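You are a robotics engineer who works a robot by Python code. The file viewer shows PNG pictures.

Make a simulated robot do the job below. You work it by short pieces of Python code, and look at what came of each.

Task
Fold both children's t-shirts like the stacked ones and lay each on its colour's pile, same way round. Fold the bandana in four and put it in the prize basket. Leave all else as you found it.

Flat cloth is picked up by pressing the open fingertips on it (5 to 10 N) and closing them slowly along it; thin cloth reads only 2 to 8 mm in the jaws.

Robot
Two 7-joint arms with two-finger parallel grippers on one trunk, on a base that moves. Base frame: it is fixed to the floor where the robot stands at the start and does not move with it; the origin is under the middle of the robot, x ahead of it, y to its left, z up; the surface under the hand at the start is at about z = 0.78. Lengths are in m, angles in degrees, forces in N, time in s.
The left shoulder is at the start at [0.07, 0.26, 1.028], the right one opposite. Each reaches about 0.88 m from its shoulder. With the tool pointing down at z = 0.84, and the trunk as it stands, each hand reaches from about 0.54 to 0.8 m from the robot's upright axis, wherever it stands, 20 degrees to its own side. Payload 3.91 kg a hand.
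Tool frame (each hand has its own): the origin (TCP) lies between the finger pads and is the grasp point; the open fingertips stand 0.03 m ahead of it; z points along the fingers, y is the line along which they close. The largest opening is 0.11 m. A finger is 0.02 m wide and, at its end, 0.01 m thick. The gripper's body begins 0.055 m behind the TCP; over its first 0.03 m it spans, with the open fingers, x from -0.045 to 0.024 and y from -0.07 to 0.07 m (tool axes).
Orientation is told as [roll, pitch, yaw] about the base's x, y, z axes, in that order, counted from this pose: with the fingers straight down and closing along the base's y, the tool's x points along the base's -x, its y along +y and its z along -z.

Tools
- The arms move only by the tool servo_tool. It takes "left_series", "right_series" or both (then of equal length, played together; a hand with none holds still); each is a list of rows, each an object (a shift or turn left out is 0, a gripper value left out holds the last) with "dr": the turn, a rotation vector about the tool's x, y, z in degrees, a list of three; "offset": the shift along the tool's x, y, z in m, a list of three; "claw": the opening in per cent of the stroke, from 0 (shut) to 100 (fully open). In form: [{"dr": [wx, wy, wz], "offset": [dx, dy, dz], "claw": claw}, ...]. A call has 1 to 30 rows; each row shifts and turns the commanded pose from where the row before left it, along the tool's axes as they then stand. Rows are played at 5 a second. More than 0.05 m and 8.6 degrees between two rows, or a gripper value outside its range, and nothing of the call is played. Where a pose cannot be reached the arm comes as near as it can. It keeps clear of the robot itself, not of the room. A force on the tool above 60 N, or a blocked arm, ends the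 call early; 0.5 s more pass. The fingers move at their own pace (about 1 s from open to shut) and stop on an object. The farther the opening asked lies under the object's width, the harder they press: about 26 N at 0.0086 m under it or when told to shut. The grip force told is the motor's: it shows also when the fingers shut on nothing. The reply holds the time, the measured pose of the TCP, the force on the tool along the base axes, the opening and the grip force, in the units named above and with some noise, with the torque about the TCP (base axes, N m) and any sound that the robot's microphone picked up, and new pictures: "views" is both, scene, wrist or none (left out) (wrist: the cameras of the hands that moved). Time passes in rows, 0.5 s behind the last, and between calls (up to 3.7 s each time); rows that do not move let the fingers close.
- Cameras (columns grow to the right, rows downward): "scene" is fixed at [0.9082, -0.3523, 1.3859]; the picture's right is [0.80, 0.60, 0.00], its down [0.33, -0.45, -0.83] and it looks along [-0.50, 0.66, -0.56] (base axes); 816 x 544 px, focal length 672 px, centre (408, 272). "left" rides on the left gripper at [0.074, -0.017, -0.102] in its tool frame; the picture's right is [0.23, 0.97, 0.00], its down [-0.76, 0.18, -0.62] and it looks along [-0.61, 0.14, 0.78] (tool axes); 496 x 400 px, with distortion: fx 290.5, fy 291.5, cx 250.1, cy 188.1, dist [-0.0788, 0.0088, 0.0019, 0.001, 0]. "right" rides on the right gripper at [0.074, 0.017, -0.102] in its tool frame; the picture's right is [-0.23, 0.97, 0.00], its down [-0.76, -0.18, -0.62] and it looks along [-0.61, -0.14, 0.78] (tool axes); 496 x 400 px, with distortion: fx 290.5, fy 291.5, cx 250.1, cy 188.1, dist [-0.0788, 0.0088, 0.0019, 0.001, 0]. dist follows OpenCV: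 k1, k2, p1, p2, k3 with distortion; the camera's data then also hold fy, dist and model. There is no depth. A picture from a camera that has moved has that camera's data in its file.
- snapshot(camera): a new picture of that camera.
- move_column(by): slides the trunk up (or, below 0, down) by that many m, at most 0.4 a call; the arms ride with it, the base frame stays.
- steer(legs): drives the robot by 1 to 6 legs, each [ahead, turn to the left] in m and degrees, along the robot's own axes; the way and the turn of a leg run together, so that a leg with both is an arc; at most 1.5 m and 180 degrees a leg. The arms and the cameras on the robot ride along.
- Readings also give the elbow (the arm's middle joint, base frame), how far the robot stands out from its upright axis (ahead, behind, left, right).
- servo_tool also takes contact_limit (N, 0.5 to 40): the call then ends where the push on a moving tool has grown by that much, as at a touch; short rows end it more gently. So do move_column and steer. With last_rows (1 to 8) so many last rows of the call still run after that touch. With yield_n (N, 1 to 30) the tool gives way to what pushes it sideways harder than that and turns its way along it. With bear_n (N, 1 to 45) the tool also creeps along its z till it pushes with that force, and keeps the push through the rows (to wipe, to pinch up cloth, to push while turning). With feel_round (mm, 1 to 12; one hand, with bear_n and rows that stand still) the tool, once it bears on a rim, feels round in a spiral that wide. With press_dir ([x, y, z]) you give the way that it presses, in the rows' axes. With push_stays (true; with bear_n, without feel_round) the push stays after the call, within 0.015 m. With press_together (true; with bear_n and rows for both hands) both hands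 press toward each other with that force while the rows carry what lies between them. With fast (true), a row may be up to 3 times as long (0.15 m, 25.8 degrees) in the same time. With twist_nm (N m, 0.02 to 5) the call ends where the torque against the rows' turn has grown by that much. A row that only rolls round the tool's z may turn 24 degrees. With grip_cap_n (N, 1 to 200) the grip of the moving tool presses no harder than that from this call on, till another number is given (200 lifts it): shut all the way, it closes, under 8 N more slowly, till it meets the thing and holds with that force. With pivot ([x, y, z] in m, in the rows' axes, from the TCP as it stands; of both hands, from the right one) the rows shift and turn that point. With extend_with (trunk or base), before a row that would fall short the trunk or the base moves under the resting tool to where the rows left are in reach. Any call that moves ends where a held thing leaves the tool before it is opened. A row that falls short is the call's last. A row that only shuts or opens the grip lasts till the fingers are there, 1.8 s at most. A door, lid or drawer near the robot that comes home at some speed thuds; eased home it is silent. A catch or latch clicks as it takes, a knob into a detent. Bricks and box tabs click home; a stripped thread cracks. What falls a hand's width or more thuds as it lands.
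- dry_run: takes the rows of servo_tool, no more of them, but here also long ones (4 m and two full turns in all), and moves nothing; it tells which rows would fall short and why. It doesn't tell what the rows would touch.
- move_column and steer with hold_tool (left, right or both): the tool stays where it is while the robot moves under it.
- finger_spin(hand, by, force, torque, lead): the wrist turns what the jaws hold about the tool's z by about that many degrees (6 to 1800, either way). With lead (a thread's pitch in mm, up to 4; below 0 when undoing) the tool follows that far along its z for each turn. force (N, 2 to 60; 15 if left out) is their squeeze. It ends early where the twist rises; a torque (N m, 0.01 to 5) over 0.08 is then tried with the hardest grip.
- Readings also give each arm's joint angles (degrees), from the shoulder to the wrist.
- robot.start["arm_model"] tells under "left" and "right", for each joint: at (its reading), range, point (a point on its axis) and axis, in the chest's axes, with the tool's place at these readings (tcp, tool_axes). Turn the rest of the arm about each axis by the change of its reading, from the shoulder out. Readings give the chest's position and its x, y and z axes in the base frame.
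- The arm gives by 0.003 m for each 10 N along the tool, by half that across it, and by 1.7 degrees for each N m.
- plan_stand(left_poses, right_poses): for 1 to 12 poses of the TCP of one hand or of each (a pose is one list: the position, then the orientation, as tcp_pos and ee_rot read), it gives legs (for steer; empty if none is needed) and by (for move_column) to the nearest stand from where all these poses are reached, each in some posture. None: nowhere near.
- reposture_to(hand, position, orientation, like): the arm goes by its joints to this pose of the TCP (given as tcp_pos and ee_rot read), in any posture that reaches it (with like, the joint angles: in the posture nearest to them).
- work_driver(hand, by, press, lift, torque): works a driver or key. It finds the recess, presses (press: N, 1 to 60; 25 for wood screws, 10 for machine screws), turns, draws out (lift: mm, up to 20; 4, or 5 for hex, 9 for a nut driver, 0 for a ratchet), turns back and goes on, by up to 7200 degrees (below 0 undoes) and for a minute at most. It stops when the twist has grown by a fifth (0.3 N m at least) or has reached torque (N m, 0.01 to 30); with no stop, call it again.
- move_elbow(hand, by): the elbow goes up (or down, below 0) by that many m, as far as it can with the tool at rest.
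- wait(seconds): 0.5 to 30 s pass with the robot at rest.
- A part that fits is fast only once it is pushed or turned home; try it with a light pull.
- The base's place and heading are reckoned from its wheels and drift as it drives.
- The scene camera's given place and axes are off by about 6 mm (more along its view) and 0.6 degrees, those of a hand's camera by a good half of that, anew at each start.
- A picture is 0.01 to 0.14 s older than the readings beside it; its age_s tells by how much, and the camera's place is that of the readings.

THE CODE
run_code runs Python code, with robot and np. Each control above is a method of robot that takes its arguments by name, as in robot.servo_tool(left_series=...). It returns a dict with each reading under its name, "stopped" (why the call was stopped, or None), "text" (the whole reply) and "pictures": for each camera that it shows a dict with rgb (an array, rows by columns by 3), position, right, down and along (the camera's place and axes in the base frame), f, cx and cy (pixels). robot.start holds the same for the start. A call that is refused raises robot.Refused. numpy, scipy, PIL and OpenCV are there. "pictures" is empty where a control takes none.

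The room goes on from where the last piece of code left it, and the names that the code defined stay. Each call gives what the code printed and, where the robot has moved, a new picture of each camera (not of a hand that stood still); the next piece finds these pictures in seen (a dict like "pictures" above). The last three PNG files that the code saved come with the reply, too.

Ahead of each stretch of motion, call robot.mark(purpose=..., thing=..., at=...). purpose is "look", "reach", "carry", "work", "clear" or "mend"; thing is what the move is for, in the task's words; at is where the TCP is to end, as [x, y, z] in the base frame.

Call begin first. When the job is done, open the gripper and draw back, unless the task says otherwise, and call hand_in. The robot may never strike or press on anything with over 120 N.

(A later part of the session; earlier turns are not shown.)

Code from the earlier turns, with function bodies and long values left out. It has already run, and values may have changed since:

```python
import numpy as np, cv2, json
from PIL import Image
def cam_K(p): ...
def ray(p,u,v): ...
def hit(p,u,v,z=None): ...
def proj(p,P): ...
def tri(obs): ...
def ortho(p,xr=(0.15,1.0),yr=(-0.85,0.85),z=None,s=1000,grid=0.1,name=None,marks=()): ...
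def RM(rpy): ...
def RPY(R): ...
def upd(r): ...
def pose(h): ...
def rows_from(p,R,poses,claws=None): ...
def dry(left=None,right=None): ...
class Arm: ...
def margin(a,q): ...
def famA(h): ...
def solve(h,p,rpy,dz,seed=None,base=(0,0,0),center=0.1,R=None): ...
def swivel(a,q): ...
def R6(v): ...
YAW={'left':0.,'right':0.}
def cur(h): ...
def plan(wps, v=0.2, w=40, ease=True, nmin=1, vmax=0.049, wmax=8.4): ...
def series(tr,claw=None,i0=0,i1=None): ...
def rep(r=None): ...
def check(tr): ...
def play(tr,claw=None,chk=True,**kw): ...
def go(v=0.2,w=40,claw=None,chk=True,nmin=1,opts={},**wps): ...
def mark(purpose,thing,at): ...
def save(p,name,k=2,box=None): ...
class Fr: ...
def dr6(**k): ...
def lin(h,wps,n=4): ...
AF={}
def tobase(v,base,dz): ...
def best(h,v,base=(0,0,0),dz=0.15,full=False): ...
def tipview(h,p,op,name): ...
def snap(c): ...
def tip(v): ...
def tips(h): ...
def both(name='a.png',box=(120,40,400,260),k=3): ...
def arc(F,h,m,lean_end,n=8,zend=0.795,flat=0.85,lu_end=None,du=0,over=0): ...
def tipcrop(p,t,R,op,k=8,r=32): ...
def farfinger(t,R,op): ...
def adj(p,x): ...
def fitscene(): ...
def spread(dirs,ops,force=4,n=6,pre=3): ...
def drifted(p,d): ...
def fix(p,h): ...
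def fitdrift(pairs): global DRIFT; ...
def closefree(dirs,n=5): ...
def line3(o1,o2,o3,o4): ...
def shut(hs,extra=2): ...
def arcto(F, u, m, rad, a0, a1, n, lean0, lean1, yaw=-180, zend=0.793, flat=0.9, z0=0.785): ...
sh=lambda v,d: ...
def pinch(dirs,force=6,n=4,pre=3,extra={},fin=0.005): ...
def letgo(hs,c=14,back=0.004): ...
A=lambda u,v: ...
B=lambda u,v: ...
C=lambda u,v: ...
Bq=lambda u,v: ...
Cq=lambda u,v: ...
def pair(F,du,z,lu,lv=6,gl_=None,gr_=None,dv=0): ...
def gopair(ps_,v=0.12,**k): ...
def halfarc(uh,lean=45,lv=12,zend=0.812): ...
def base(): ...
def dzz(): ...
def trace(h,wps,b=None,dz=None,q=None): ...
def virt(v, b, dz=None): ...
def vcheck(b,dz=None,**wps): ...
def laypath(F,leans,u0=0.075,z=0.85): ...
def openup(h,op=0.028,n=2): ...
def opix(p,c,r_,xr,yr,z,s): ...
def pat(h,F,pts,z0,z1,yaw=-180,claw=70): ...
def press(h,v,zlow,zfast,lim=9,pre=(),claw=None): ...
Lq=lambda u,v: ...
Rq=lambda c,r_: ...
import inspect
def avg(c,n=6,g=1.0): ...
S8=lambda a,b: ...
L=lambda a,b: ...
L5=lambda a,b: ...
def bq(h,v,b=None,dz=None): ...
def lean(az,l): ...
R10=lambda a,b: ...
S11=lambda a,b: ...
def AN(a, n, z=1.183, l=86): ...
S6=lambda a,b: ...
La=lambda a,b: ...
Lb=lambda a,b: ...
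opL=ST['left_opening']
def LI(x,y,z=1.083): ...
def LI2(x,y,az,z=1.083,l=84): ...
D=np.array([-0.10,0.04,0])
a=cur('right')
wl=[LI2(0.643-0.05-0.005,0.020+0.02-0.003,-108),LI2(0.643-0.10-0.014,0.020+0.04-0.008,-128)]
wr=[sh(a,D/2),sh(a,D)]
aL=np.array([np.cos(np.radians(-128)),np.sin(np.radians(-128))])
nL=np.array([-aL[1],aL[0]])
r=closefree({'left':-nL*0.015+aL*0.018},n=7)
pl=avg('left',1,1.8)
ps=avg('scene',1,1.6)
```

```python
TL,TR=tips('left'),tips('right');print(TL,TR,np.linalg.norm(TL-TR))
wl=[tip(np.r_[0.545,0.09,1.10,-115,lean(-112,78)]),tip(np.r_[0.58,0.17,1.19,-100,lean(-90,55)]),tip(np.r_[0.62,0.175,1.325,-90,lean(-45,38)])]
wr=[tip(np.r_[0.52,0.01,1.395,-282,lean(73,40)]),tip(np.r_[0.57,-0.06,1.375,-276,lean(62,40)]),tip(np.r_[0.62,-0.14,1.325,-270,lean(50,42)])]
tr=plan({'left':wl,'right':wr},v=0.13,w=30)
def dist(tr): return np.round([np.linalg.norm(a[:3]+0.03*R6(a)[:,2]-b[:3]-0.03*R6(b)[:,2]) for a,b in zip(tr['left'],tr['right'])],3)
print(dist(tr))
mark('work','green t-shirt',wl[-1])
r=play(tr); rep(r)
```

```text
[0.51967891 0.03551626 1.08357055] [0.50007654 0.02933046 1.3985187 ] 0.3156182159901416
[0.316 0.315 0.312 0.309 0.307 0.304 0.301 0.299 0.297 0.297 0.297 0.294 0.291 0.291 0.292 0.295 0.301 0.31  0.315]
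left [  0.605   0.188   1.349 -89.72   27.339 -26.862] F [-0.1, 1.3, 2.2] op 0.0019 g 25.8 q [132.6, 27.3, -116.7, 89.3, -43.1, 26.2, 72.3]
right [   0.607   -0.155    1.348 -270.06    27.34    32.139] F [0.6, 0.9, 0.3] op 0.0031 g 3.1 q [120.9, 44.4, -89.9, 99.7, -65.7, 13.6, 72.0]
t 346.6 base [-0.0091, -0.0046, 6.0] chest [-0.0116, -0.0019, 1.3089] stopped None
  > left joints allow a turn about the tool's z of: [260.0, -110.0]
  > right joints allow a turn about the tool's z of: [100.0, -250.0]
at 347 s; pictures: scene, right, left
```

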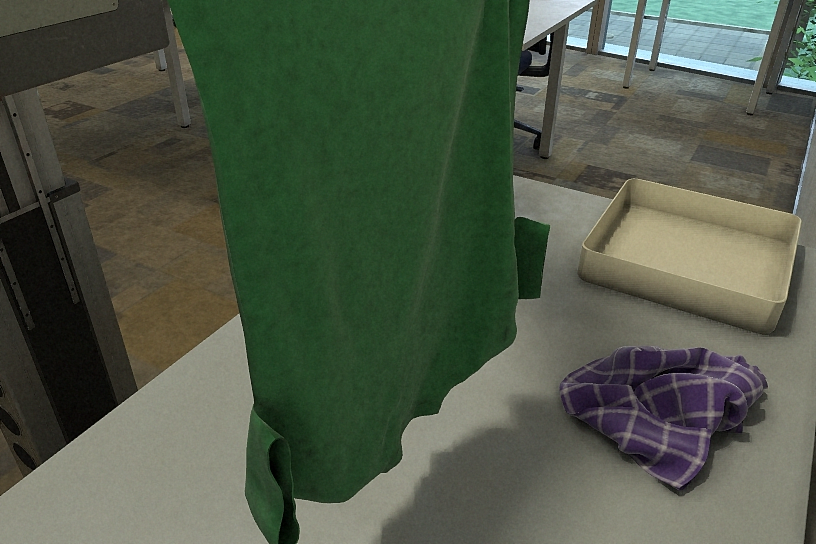

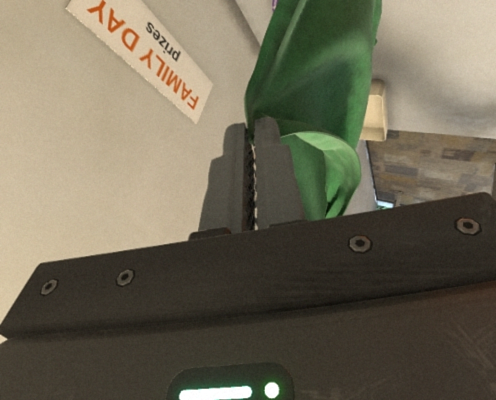

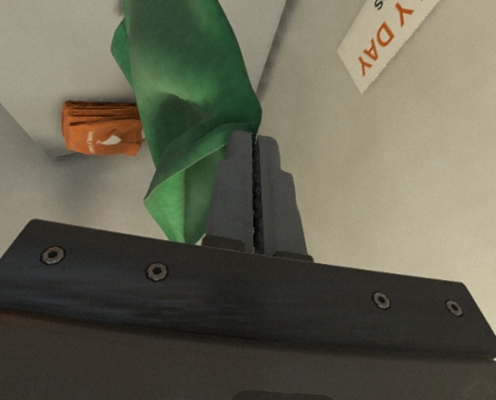

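```python
ps=avg('scene',2,1.5); save(ps,'s.png',2,(130,0,630,544))
pl=avg('left',2,1.6); save(pl,'l.png',3,(60,0,360,260))
pr=avg('right',2,1.6); save(pr,'r.png',3,(160,0,460,260))
def onx(p,u,v,x): r_=ray(p,u,v);return (p['position']+r_*(x-p['position'][0])/r_[0]).round(3)
for n,uv in [('R armpit',(254,403)),('L armpit',(514,220)),('L shoulder',(516,340)),('neck R',(385,470)),('neck L',(438,412)),('R shoulder',(300,500))]: print(n,onx(ps,*uv,0.62))
```

```text
R armpit [ 0.62  -0.141  1.04 ]
L armpit [0.62  0.224 1.025]
L shoulder [0.62  0.266 0.83 ]
neck R [0.62  0.001 0.833]
neck L [0.62  0.093 0.841]
R shoulder [ 0.62  -0.112  0.902]
at 348 s; pictures: s.png, l.png, r.png
```

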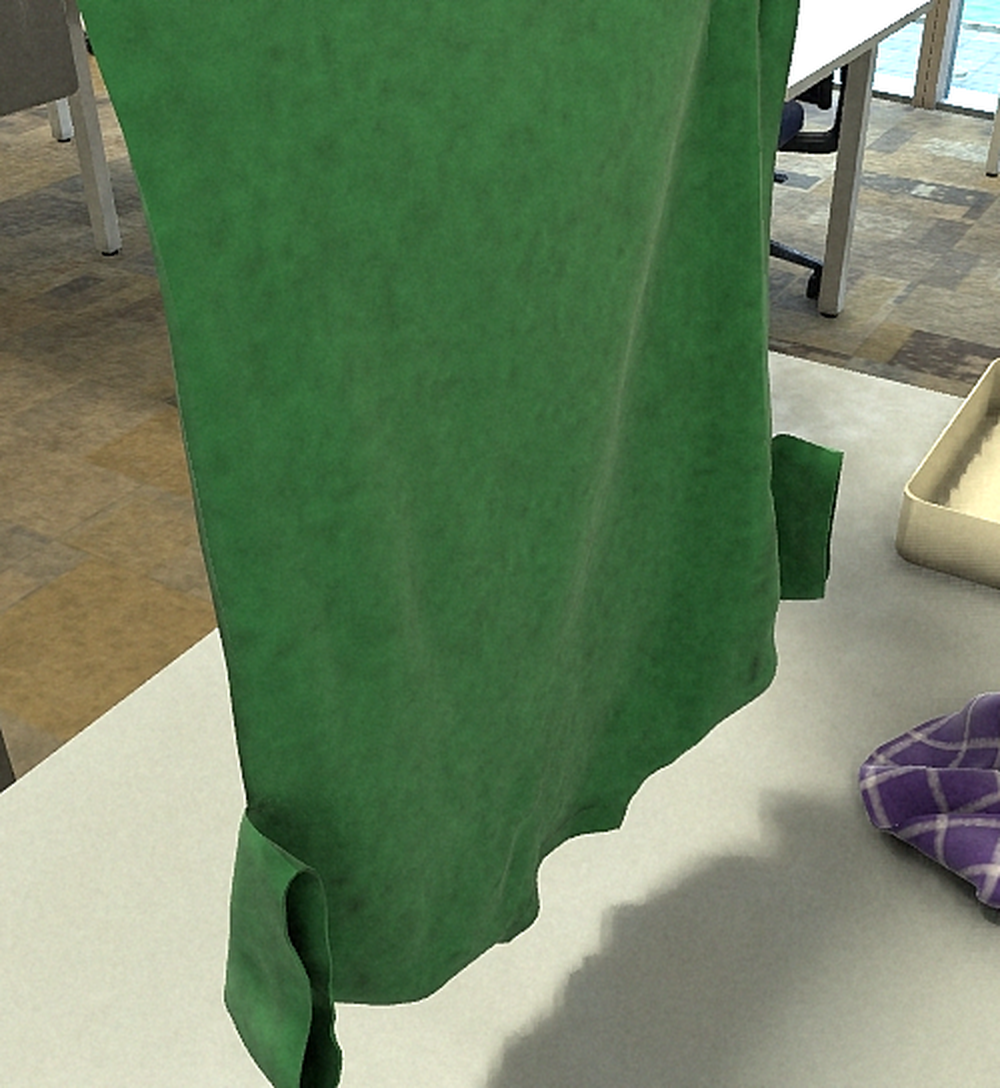

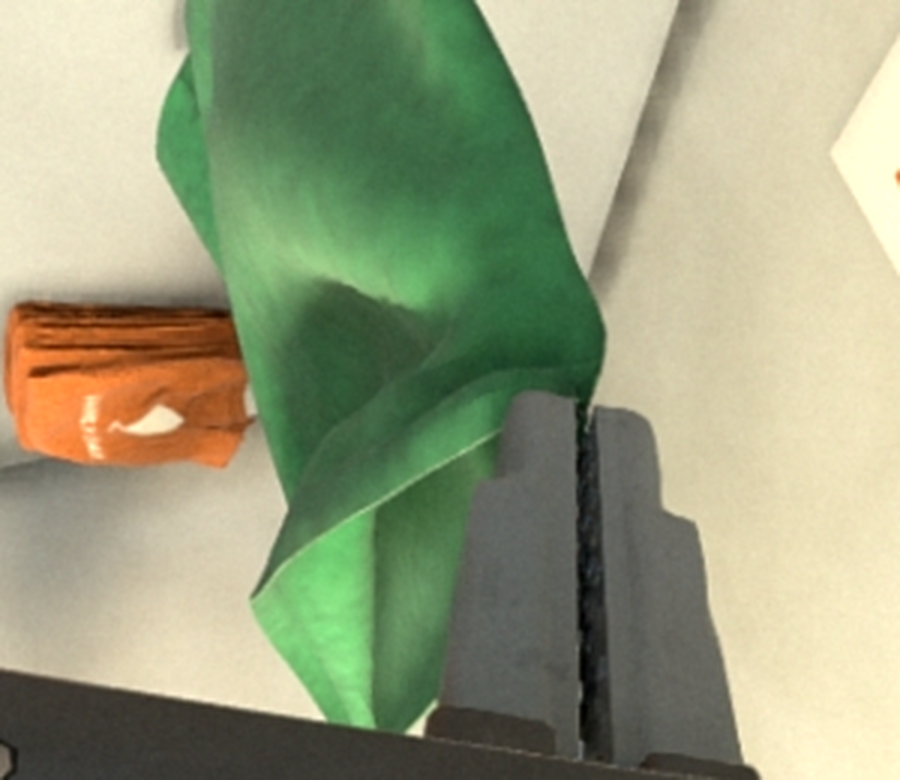

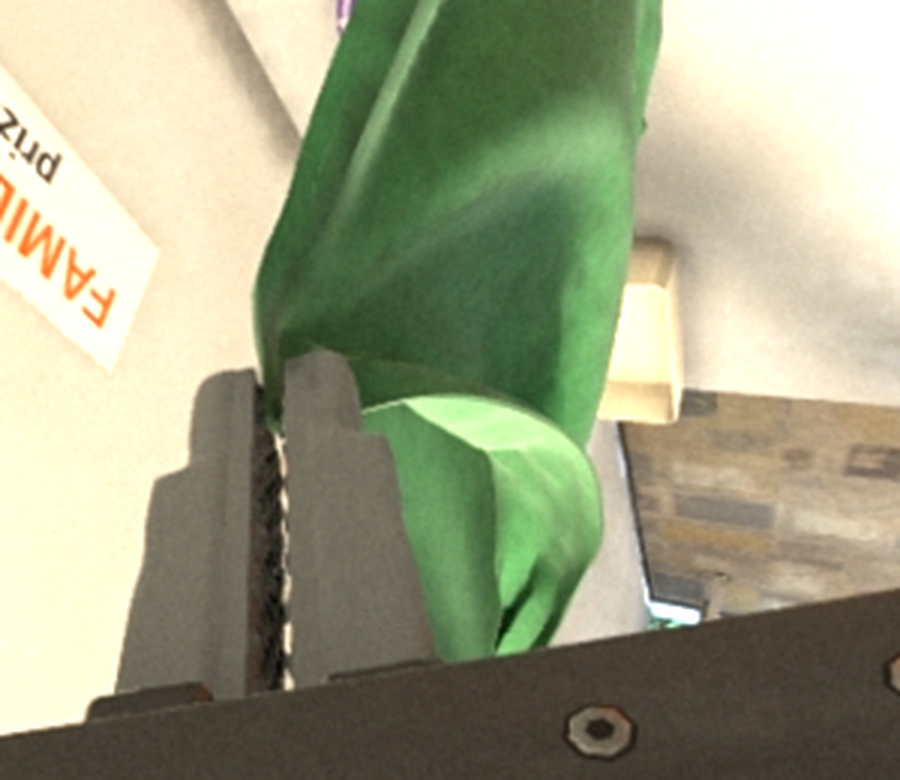

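```python
G=Fr([0.335,-0.05],-5)
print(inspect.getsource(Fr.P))
hw=0.169
def LP(u,z,ll,lr,yl=-90,yr=-270):
    return tip(G.P(u,hw,z,yaw=yl,lu=ll[0],lv=ll[1])),tip(G.P(u,-hw,z,yaw=yr,lu=lr[0],lv=lr[1]))
way=[LP(0.49,1.30,(45,-18),(45,25)),LP(0.46,1.235,(42,-18),(42,25)),LP(0.36,1.12,(32,-16),(35,27)),LP(0.22,0.97,(25,-15),(32,29),yr=-264),LP(0.09,0.85,(22,-15),(32,29),yr=-258),LP(0.035,0.805,(20,-15),(32,29),yr=-255),LP(0.008,0.794,(20,-15),(32,29),yr=-255)]
bb=[-0.009,-0.005,-5]
print(vcheck(bb,left=[w[0] for w in way],right=[w[1] for w in way]))
for w in way: print(bq('left',w[0],bb),bq('right',w[1],bb))
```

```text
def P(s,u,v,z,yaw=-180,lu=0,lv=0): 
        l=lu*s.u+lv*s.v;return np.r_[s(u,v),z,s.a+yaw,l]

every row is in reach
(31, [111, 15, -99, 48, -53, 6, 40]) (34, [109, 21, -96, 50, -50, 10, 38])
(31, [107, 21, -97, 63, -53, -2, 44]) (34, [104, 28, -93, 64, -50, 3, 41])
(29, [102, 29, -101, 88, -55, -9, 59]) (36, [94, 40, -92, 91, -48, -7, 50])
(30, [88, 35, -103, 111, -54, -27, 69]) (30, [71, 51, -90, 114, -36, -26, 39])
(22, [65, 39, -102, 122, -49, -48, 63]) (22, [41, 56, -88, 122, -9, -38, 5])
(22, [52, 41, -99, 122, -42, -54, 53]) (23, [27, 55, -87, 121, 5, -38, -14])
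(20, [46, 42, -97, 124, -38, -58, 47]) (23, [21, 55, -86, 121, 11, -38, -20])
at 348 s; pictures: scene
```

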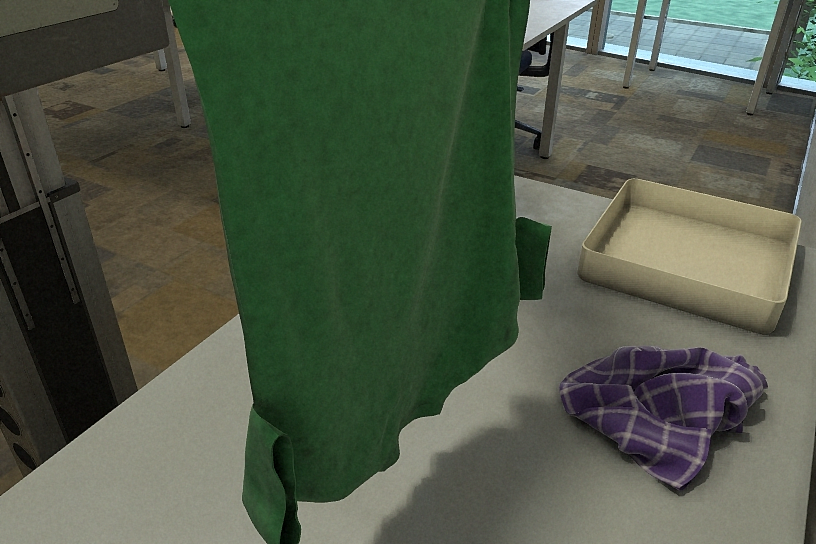

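```python
def LP(u,z,ll,lr,yl=-90,yr=-270,dv=0):
    return tip(G.P(u,hw+dv,z,yaw=yl,lu=ll[0],lv=ll[1])),tip(G.P(u,-hw+dv,z,yaw=yr,lu=lr[0],lv=lr[1]))
way=[LP(0.52,1.315,(46,-18),(46,25),dv=0.012),LP(0.47,1.25,(42,-18),(42,25),dv=0.012),LP(0.36,1.145,(32,-16),(35,27),dv=0.008),LP(0.22,1.0,(25,-15),(32,29),yr=-264,dv=0.004),LP(0.09,0.87,(22,-15),(32,29),yr=-258),LP(0.035,0.814,(20,-15),(32,29),yr=-255),LP(0.008,0.795,(20,-15),(32,29),yr=-255)]
mark('carry','green t-shirt',way[0][0])
r=upd(robot.steer(legs=[[0,-11]]));YAW['left']-=11;YAW['right']-=11
r=go(v=0.1,w=20,left=[way[0][0]],right=[way[0][1]]); rep(r)
```

```text
left [  0.849   0.099   1.334 -95.084  44.024 -22.128] F [0.7, -0.5, 3.0] op 0.0019 g 26.2 q [116.2, 7.7, -129.1, 36.9, -33.9, 28.0, 55.4]
right [   0.818   -0.259    1.334 -274.971   48.072   20.905] F [0.7, 1.5, -0.2] op 0.0032 g 2.8 q [110.4, 9.6, -106.8, 28.1, -45.5, 24.4, 36.4]
t 354.7 base [-0.0133, -0.0006, -5.3] chest [-0.0117, -0.0023, 1.3084] stopped None
  > left joints allow a turn about the tool's z of: [240.0, -140.0]
  > right joints allow a turn about the tool's z of: [150.0, -250.0]
at 355 s; pictures: scene, right, left
```

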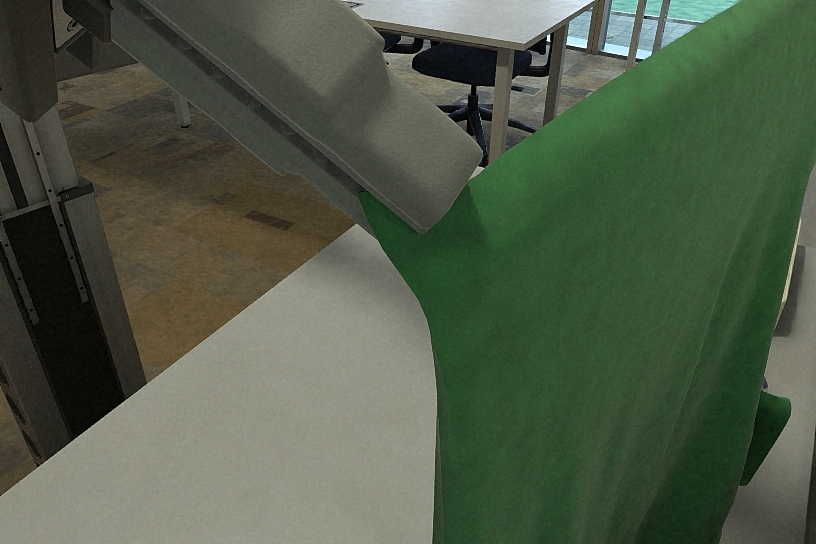

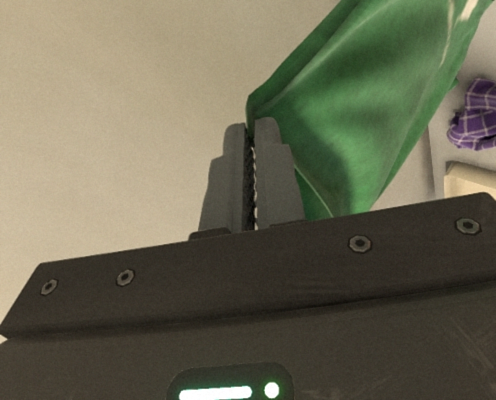

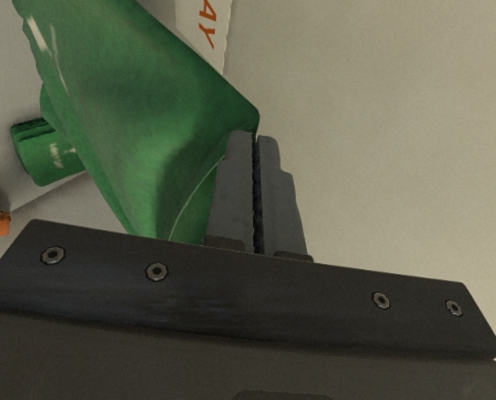

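```python
mark('carry','green t-shirt',way[-1][0])
r=go(v=0.16,w=25,left=[w[0] for w in way[1:5]],right=[w[1] for w in way[1:5]]); rep(r)
ps=avg('scene',2,1.3); save(ps,'s.png',2)
```

```text
left [  0.431   0.116   0.895 -94.786  21.032 -17.008] F [0.2, -0.1, 1.8] op 0.0019 g 25.6 q [82.3, 32.2, -124.7, 123.7, -36.2, -45.7, 72.7]
right [   0.392   -0.24     0.893 -262.882   34.31    26.133] F [0.9, 0.7, -0.5] op 0.0031 g 2.3 q [57.9, 55.8, -107.9, 124.6, -3.4, -39.0, 11.2]
t 361.5 base [-0.0134, -0.0006, -5.3] chest [-0.0117, -0.0024, 1.3092] stopped None
  > left joints allow a turn about the tool's z of: [250.0, -100.0]
  > right joints allow a turn about the tool's z of: [160.0, -180.0]
at 362 s; pictures: scene, right, left, s.png
```

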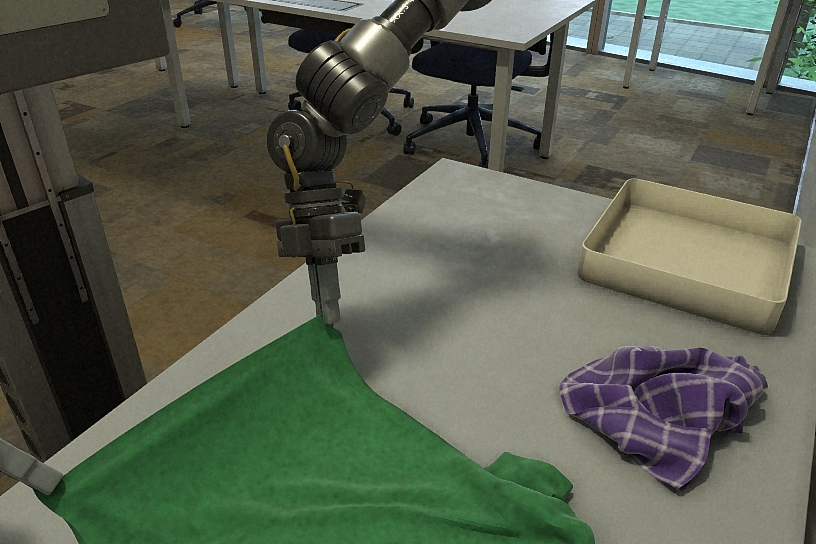

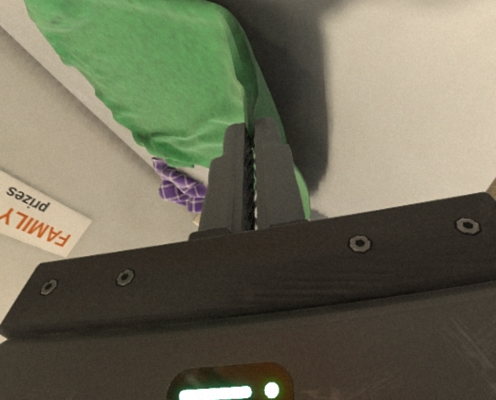

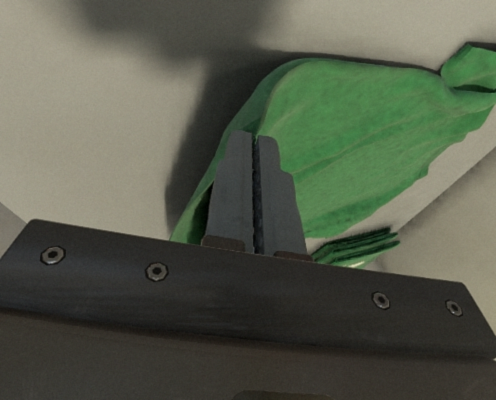

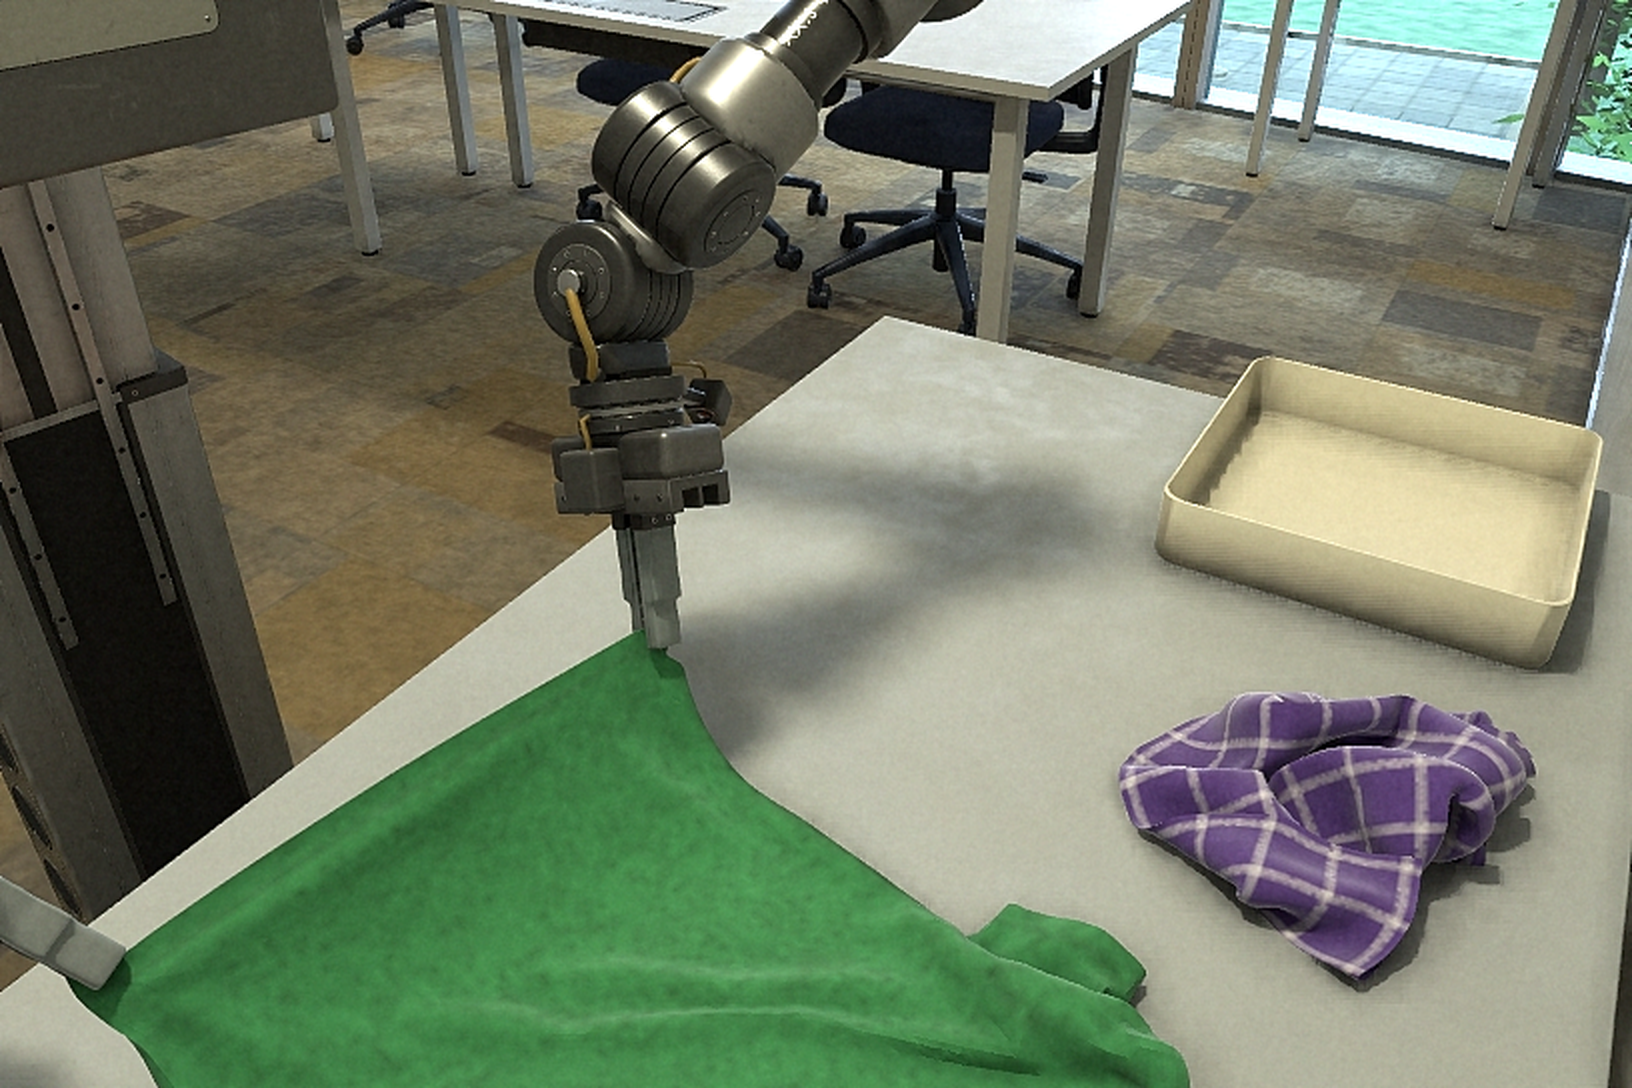

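```python
way[-1]=LP(0.0,0.795,(20,-15),(32,29),yr=-255);way[-2]=LP(0.028,0.814,(20,-15),(32,29),yr=-255)
r=go(v=0.1,left=[w[0] for w in way[5:]],right=[w[1] for w in way[5:]]); rep(r)
mark('clear','green t-shirt',cur('left')+[0,0,0.08,0,0,0])
r=letgo(['left','right'],c=16)
a,b=cur('left'),cur('right')
r=go(v=0.12,left=[sh(a,-0.03*R6(a)[:,2]),sh(a,-0.03*R6(a)[:,2]+[0.02,0.01,0.06])],right=[sh(b,-0.03*R6(b)[:,2]),sh(b,-0.03*R6(b)[:,2]+[0.02,0,0.06])]); rep(r)
ps=avg('scene',3,1.3); ortho(ps,(0.22,0.95),(-0.4,0.4),z=0.785,s=1400,grid=0.05,name='o.png')
```

```text
left [  0.34    0.127   0.823 -94.972  18.485 -16.569] F [0.5, -0.3, 1.7] op 0.0019 g 26.1 q [63.9, 35.6, -123.9, 124.8, -23.8, -58.3, 55.7]
right [   0.305   -0.231    0.817 -260.163   34.499   25.761] F [0.6, 1.3, -0.1] op 0.0031 g 3.5 q [38.0, 54.1, -111.8, 121.8, 24.2, -38.5, -17.1]
t 363.8 base [-0.0133, -0.0007, -5.3] chest [-0.0116, -0.0023, 1.309] stopped None
  > left joints allow a turn about the tool's z of: [230.0, -120.0]
  > right joints allow a turn about the tool's z of: [190.0, -160.0]
left [  0.349   0.147   0.914 -94.972  18.485 -16.569] F [0.1, 0.7, 1.4] op 0.0179 g 0.1 q [81.1, 34.5, -125.7, 138.9, -46.4, -55.6, 85.0]
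right [   0.306   -0.246    0.902 -260.163   34.499   25.761] F [0.5, 0.5, -0.3] op 0.0172 g 0.2 q [46.8, 62.4, -111.3, 136.2, 15.2, -45.2, -11.7]
t 366.0 base [-0.0134, -0.0006, -5.3] chest [-0.0114, -0.0024, 1.309] stopped None
  > left joints allow a turn about the tool's z of: [260.0, -90.0]
  > right joints allow a turn about the tool's z of: [180.0, -160.0]
at 366 s; pictures: scene, right, left, o.png
```

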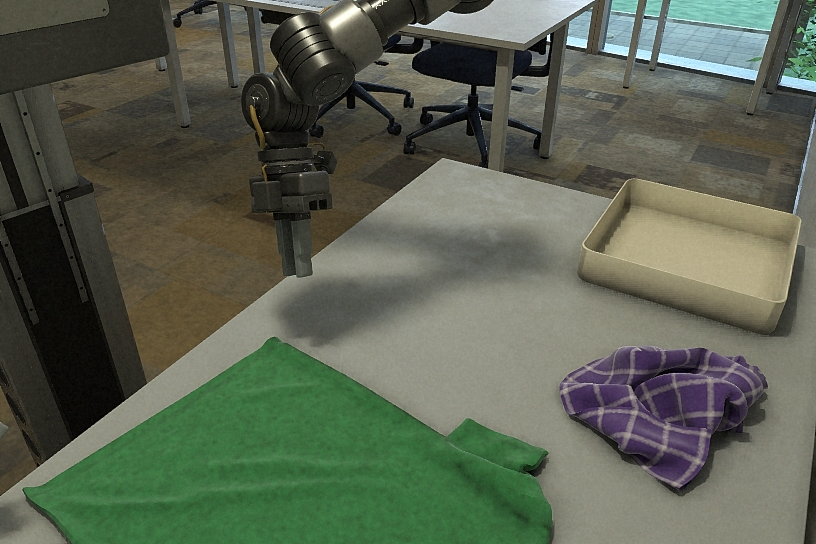

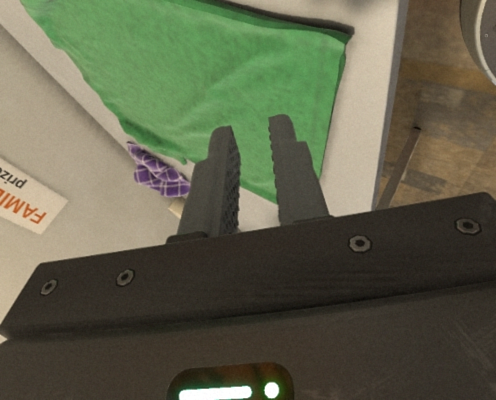

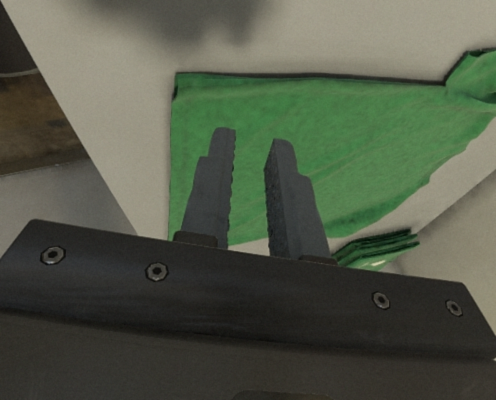

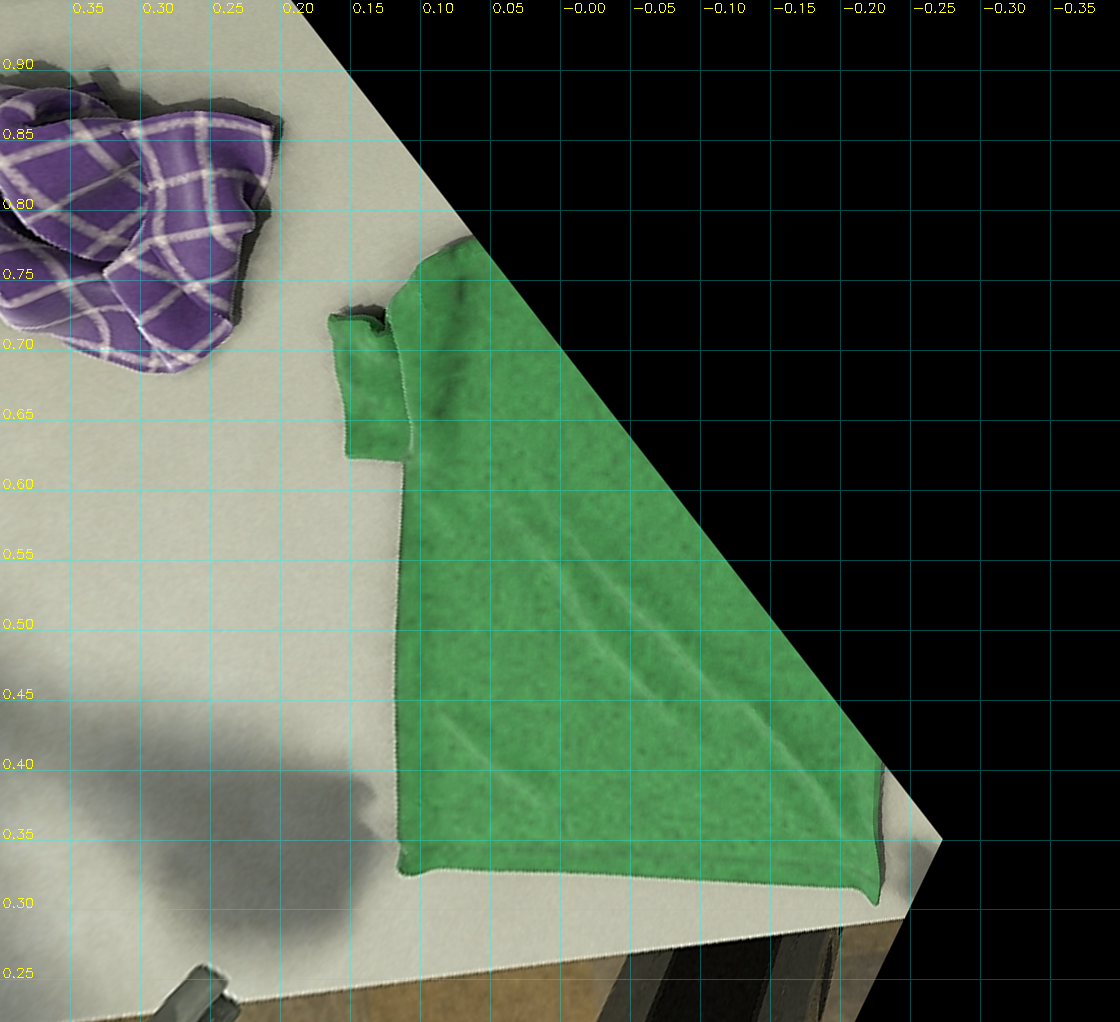

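```python
pl=avg('left',5,1.2);pr=avg('right',5,1.2)
A=ortho(pl,(0.25,0.9),(-0.42,0.28),z=0.785,s=1400,grid=0.05);B=ortho(pr,(0.25,0.9),(-0.42,0.28),z=0.785,s=1400,grid=0.05)
Image.fromarray(np.hstack([A,B])).save('o.png')
save(ps,'s.png',8,(230,220,350,370))
```

```text
at 366 s; pictures: o.png, s.png
```

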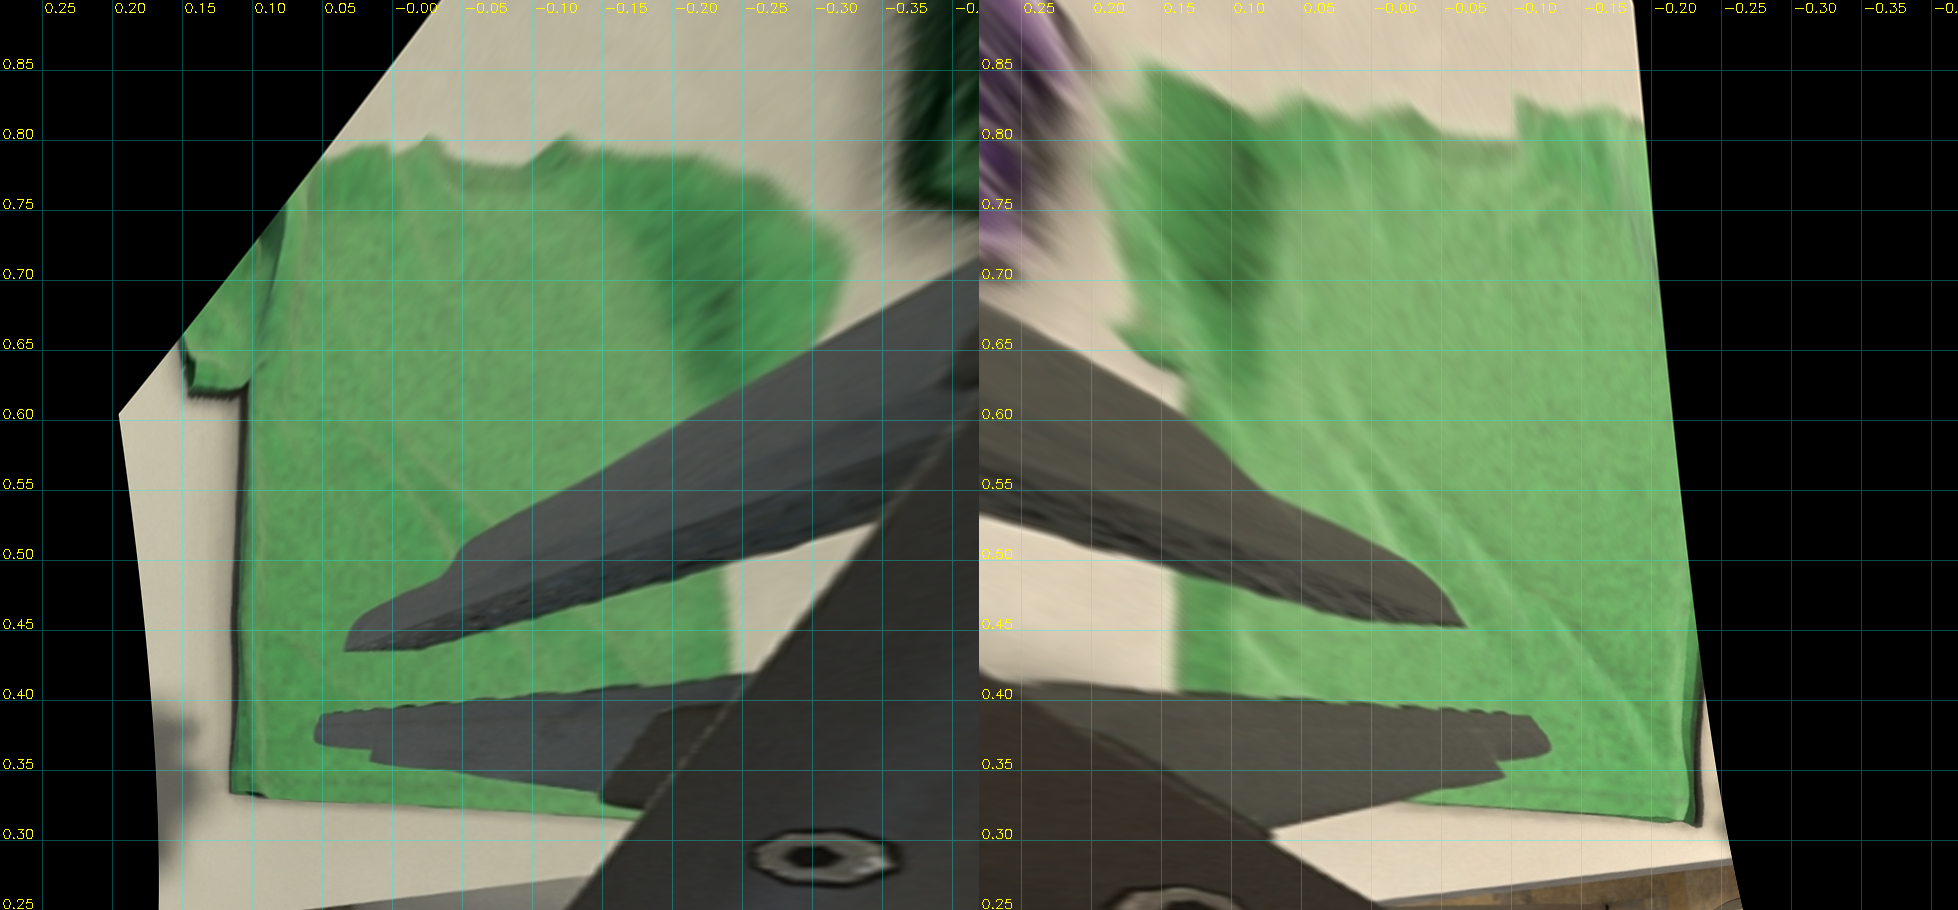

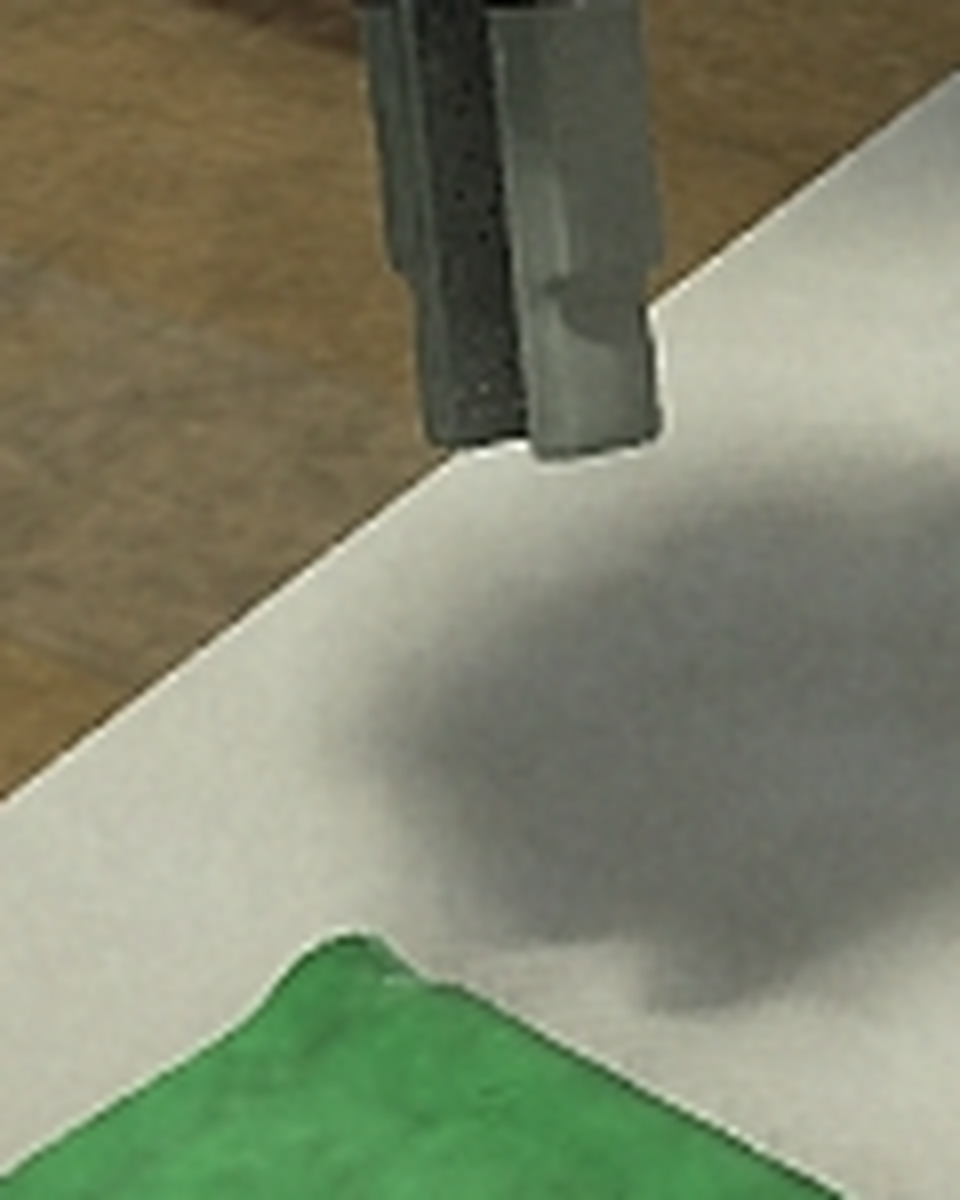

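```python
OA=lambda a,b,x0=0:np.array([0.9-b/1400,0.28-(a-x0)/1400,0.785])
OS=lambda a,b:np.array([0.95-b/1400,0.4-a/1400,0.785])
ps_old=ps
pairs=[(tips('left'),(230+545/8-.5,220+448/8-.5)),
       (OA(243,795),proj(ps,OS(399,872))),(OA(1700,820,979),proj(ps,OS(881,893)))]
fitdrift(pairs)
ps=avg('scene',3,1.3)
G=Fr([0.3225,-0.0595],-3.0)
for n,X in [('hemL',OA(238,795)),('hemR',OA(1700,822,979)),('armpitL',OA(245,385)),('neckL',OA(432,135)),('neckR',OA(570,133)),('edgeR',OA(728,600)),('slv',OA(188,385))]: print(n,np.round(G.inv(X),3))
for n,uv in [('slv near',(467,419)),('slv far',(548,452)),('armpit',(446,439)),('hemL',(274,338)),('shoulder',(551,510))]: print(n,np.round(G.inv(hit(ps,*uv,0.79)),3))
import itertools,time
t0=time.time()
def mm(h,vs,b,dz): return min(best(h,tip(v),b,dz) for v in vs)
def opt(h,u,v,z,leans,b,dz): 
    r_=[(best(h,tip(G.P(u,v,z,lu=l[0],lv=l[1])),b,dz),l) for l in leans];return max(r_)
for b in [(-0.013,0,-14),(-0.013,0,-5),(-0.013,0,4)]:
  for dz in (0.1,0.2):
    print(b,dz,'A near L start',opt('left',0.012,-0.165,0.785,[(0,-10),(0,-20),(10,-20)],b,dz),'end',opt('left',0.012,-0.045,0.795,[(0,-42)],b,dz),
      'far R start',opt('right',0.37,-0.265,0.785,[(15,0),(25,0)],b,dz),'end',opt('right',0.37,0.05,0.795,[(20,-38),(30,-35)],b,dz))
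    print('      B near R start',opt('right',0.012,-0.165,0.785,[(0,0)],b,dz),'end',opt('right',0.012,-0.045,0.795,[(0,-42),(-10,-42)],b,dz),
      'far L start',opt('left',0.37,-0.265,0.785,[(25,-20),(35,-25)],b,dz),'end',opt('left',0.37,0.05,0.795,[(20,-38)],b,dz))
print(time.time()-t0)
```

```text
drift [ 0.0022 -0.0035  0.2028] res px [ 0.3 -2.1 -0.3  1.9 -0.   0.4]
hemL [0.001 0.17 ]
hemR [-0.    -0.176]
armpitL [0.293 0.18 ]
neckL [0.479 0.056]
neckR [ 0.485 -0.042]
edgeR [ 0.158 -0.172]
slv [0.291 0.221]
slv near [0.296 0.215]
slv far [0.395 0.235]
armpit [0.296 0.174]
hemL [0.006 0.163]
shoulder [0.437 0.17 ]
(-0.013, 0, -14) 0.1 A near L start (14, (0, -20)) end (12, (0, -42)) far R start (31, (25, 0)) end (-60, (30, -35))
      B near R start (16, (0, 0)) end (-45, (-10, -42)) far L start (1, (35, -25)) end (49, (20, -38))
(-0.013, 0, -14) 0.2 A near L start (16, (0, -20)) end (24, (0, -42)) far R start (32, (25, 0)) end (-82, (30, -35))
      B near R start (22, (0, 0)) end (-49, (-10, -42)) far L start (-40, (35, -25)) end (52, (20, -38))
(-0.013, 0, -5) 0.1 A near L start (6, (0, -20)) end (19, (0, -42)) far R start (30, (25, 0)) end (-15, (30, -35))
      B near R start (7, (0, 0)) end (-16, (-10, -42)) far L start (-94, (35, -25)) end (42, (20, -38))
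(-0.013, 0, -5) 0.2 A near L start (8, (0, -20)) end (31, (0, -42)) far R start (38, (25, 0)) end (-39, (30, -35))
      B near R start (18, (0, 0)) end (-22, (-10, -42)) far L start (-94, (35, -25)) end (38, (20, -38))
(-0.013, 0, 4) 0.1 A near L start (-19, (0, -20)) end (27, (0, -42)) far R start (29, (25, 0)) end (9, (30, -35))
      B near R start (-5, (0, 0)) end (2, (-10, -42)) far L start (-99, (35, -25)) end (26, (20, -38))
(-0.013, 0, 4) 0.2 A near L start (1, (10, -20)) end (34, (0, -42)) far R start (38, (25, 0)) end (-44, (30, -35))
      B near R start (11, (0, 0)) end (1, (0, -42)) far L start (-99, (35, -25)) end (19, (20, -38))
1.1307377815246582
at 366 s; pictures: none, as the robot has not moved
```

```python
b0=base()
for dz in (0.12,0.16,0.2):
    print(dz,'start',opt('left',0.012,-0.163,0.785,[(0,-20),(10,-20),(10,-28),(0,-28)],b0,dz),[ (hd,opt('right',0.39,0.05,0.795,[(20,-38),(30,-35)],(-0.013,0,hd),dz),opt('left',0.012,-0.045,0.795,[(0,-42)],(-0.013,0,hd),dz)) for hd in (6,9,12)])
wr=[G.P(0.15,-0.24,0.99,yaw=-225,lu=25,lv=12),G.P(0.38,-0.26,1.04,lu=22)]
wl=[G.P(0.06,0.08,0.97,yaw=-130,lu=12,lv=-18),G.P(0.012,-0.145,1.0,lu=5,lv=-22)]
trace('left',wl);trace('right',wr)
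print(check(plan({'left':wl,'right':wr})))
```

```text
0.12 start (13, (0, -28)) [(6, (-31, (30, -35)), (30, (0, -42))), (9, (-17, (30, -35)), (28, (0, -42))), (12, (-7, (30, -35)), (25, (0, -42)))]
0.16 start (14, (0, -28)) [(6, (-35, (30, -35)), (32, (0, -42))), (9, (-22, (30, -35)), (29, (0, -42))), (12, (-32, (30, -35)), (26, (0, -42)))]
0.2 start (15, (0, -28)) [(6, (-40, (30, -35)), (32, (0, -42))), (9, (-29, (30, -35)), (29, (0, -42))), (12, (-20, (30, -35)), (26, (0, -42)))]
[   0.39    0.02    0.97 -133.     11.04  -18.6 ] q [  90.   15. -113.  128.  -57.  -31.   67.] m 16 err 0.0 elbow [0.46 0.29 1.3 ]
[   0.33   -0.2     1.   -183.      3.84  -22.23] q [  92.  -15. -105.  102.  -58.  -16.   27.] m 8 err 0.0 elbow [0.42 0.09 1.31]
[   0.46   -0.31    0.99 -228.     25.59   10.68] q [ 79.  53. -93. 122. -60. -29.  13.] m 22 err 0.0 elbow [ 0.25 -0.57  1.26]
[   0.69   -0.34    1.04 -183.     21.97   -1.15] q [  94.   24. -107.   61.  -61.   -2.  -54.] m 23 err 0.0 elbow [ 0.38 -0.43  1.33]
every row is in reach
at 366 s; pictures: scene
```

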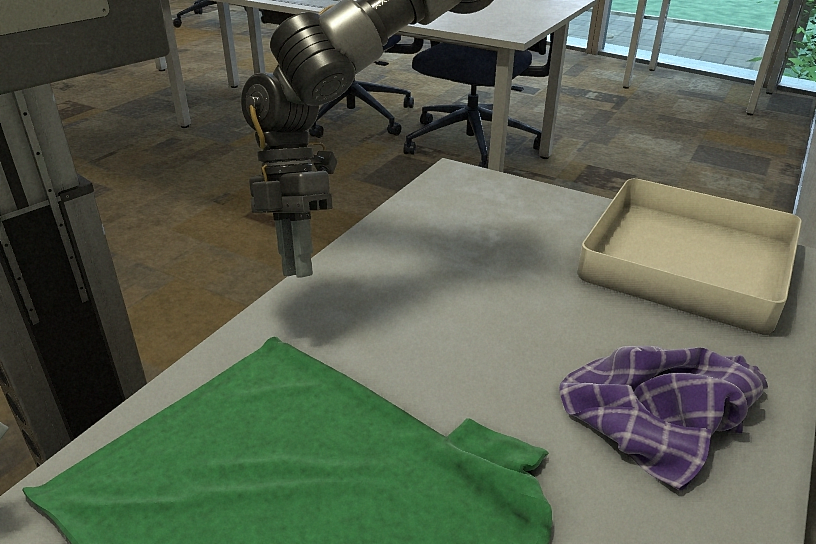

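```python
def bq2(h,v,b,dz,seeds=([130,15,-110,95,-60,50,0],[100,20,-120,60,-50,60,0],[80,0,-90,30,-60,30,0],[70,10,-70,45,-60,20,0],[100,-10,-120,30,-30,60,0])):
    p,Q=tobase(v,b,dz);a=AF[h];out=(-999,None)
    for sd in seeds:
        q,e,ea=a.ik(p,Q,np.radians(sd),it=80,center=0.15,margin=1)
        m=margin(a,q) if (e<0.002 and ea<1) else -e*1000-ea
        if m>out[0]: out=(m,np.degrees(q).round().astype(int).tolist())
    return round(out[0]),out[1]
for dz in (0.12,0.18):
  for hd in (3,6,9,12):
    print(dz,hd,[bq2('right',tip(G.P(0.39,0.05,0.795,lu=l[0],lv=l[1])),(-0.013,0,hd),dz) for l in [(20,-38),(32,-35)]])
```

```text
0.12 3 [(-21, [65, -22, -54, 18, 13, -92, -148]), (7, [64, -16, -61, 31, -18, -91, -112])]
0.12 6 [(-57, [88, -22, -146, 32, -76, 10, -24]), (-34, [88, -22, -146, 38, -73, 0, -16])]
0.12 9 [(-44, [85, -22, -146, 25, -80, 10, -28]), (-18, [85, -22, -146, 30, -76, 1, -19])]
0.12 12 [(-33, [82, -22, -146, 15, -83, 10, -34]), (-5, [81, -22, -145, 19, -79, 0, -25])]
0.18 3 [(-60, [60, -15, -58, 25, 0, -93, -133]), (-57, [82, -22, -146, 36, -66, -5, -16])]
0.18 6 [(-65, [81, -22, -146, 27, -73, 6, -25]), (-41, [80, -22, -146, 31, -70, -4, -18])]
0.18 9 [(-53, [78, -22, -146, 20, -76, 6, -28]), (-27, [77, -22, -146, 24, -72, -4, -21])]
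0.18 12 [(-67, [79, -18, -146, 24, -81, 9, -24]), (-16, [74, -22, -146, 14, -75, -3, -25])]
at 366 s; pictures: none, as the robot has not moved
```

```python
for dz in (0.12,0.18):
  for hd in (-5.3,-1,3,7):
    b=(-0.013,0,hd)
    print(dz,hd,'far end',[bq2('right',tip(G.P(0.38,0.05,0.795,lu=l[0],lv=l[1])),b,dz)[0] for l in [(35,0),(35,-12),(38,-22)]],
      'near start',[bq2('left',tip(G.P(0.02,-0.163,0.785,lu=l[0],lv=l[1])),b,dz)[0] for l in [(0,-20),(0,-30),(10,-30),(0,-38)]])
```

```text
0.12 -5.3 far end [15, 6, 6] near start [8, 16, 13, 22]
0.12 -1 far end [22, 11, 9] near start [4, 12, 10, 18]
0.12 3 far end [24, 15, 9] near start [1, 8, 6, 14]
0.12 7 far end [23, 14, 8] near start [-46, 4, 3, 10]
0.18 -5.3 far end [14, 8, 3] near start [9, 17, 16, 23]
0.18 -1 far end [21, 11, 10] near start [4, 13, 12, 19]
0.18 3 far end [27, 17, 11] near start [1, 9, 9, 15]
0.18 7 far end [29, 18, 15] near start [-39, 5, 6, 11]
at 366 s; pictures: none, as the robot has not moved
```

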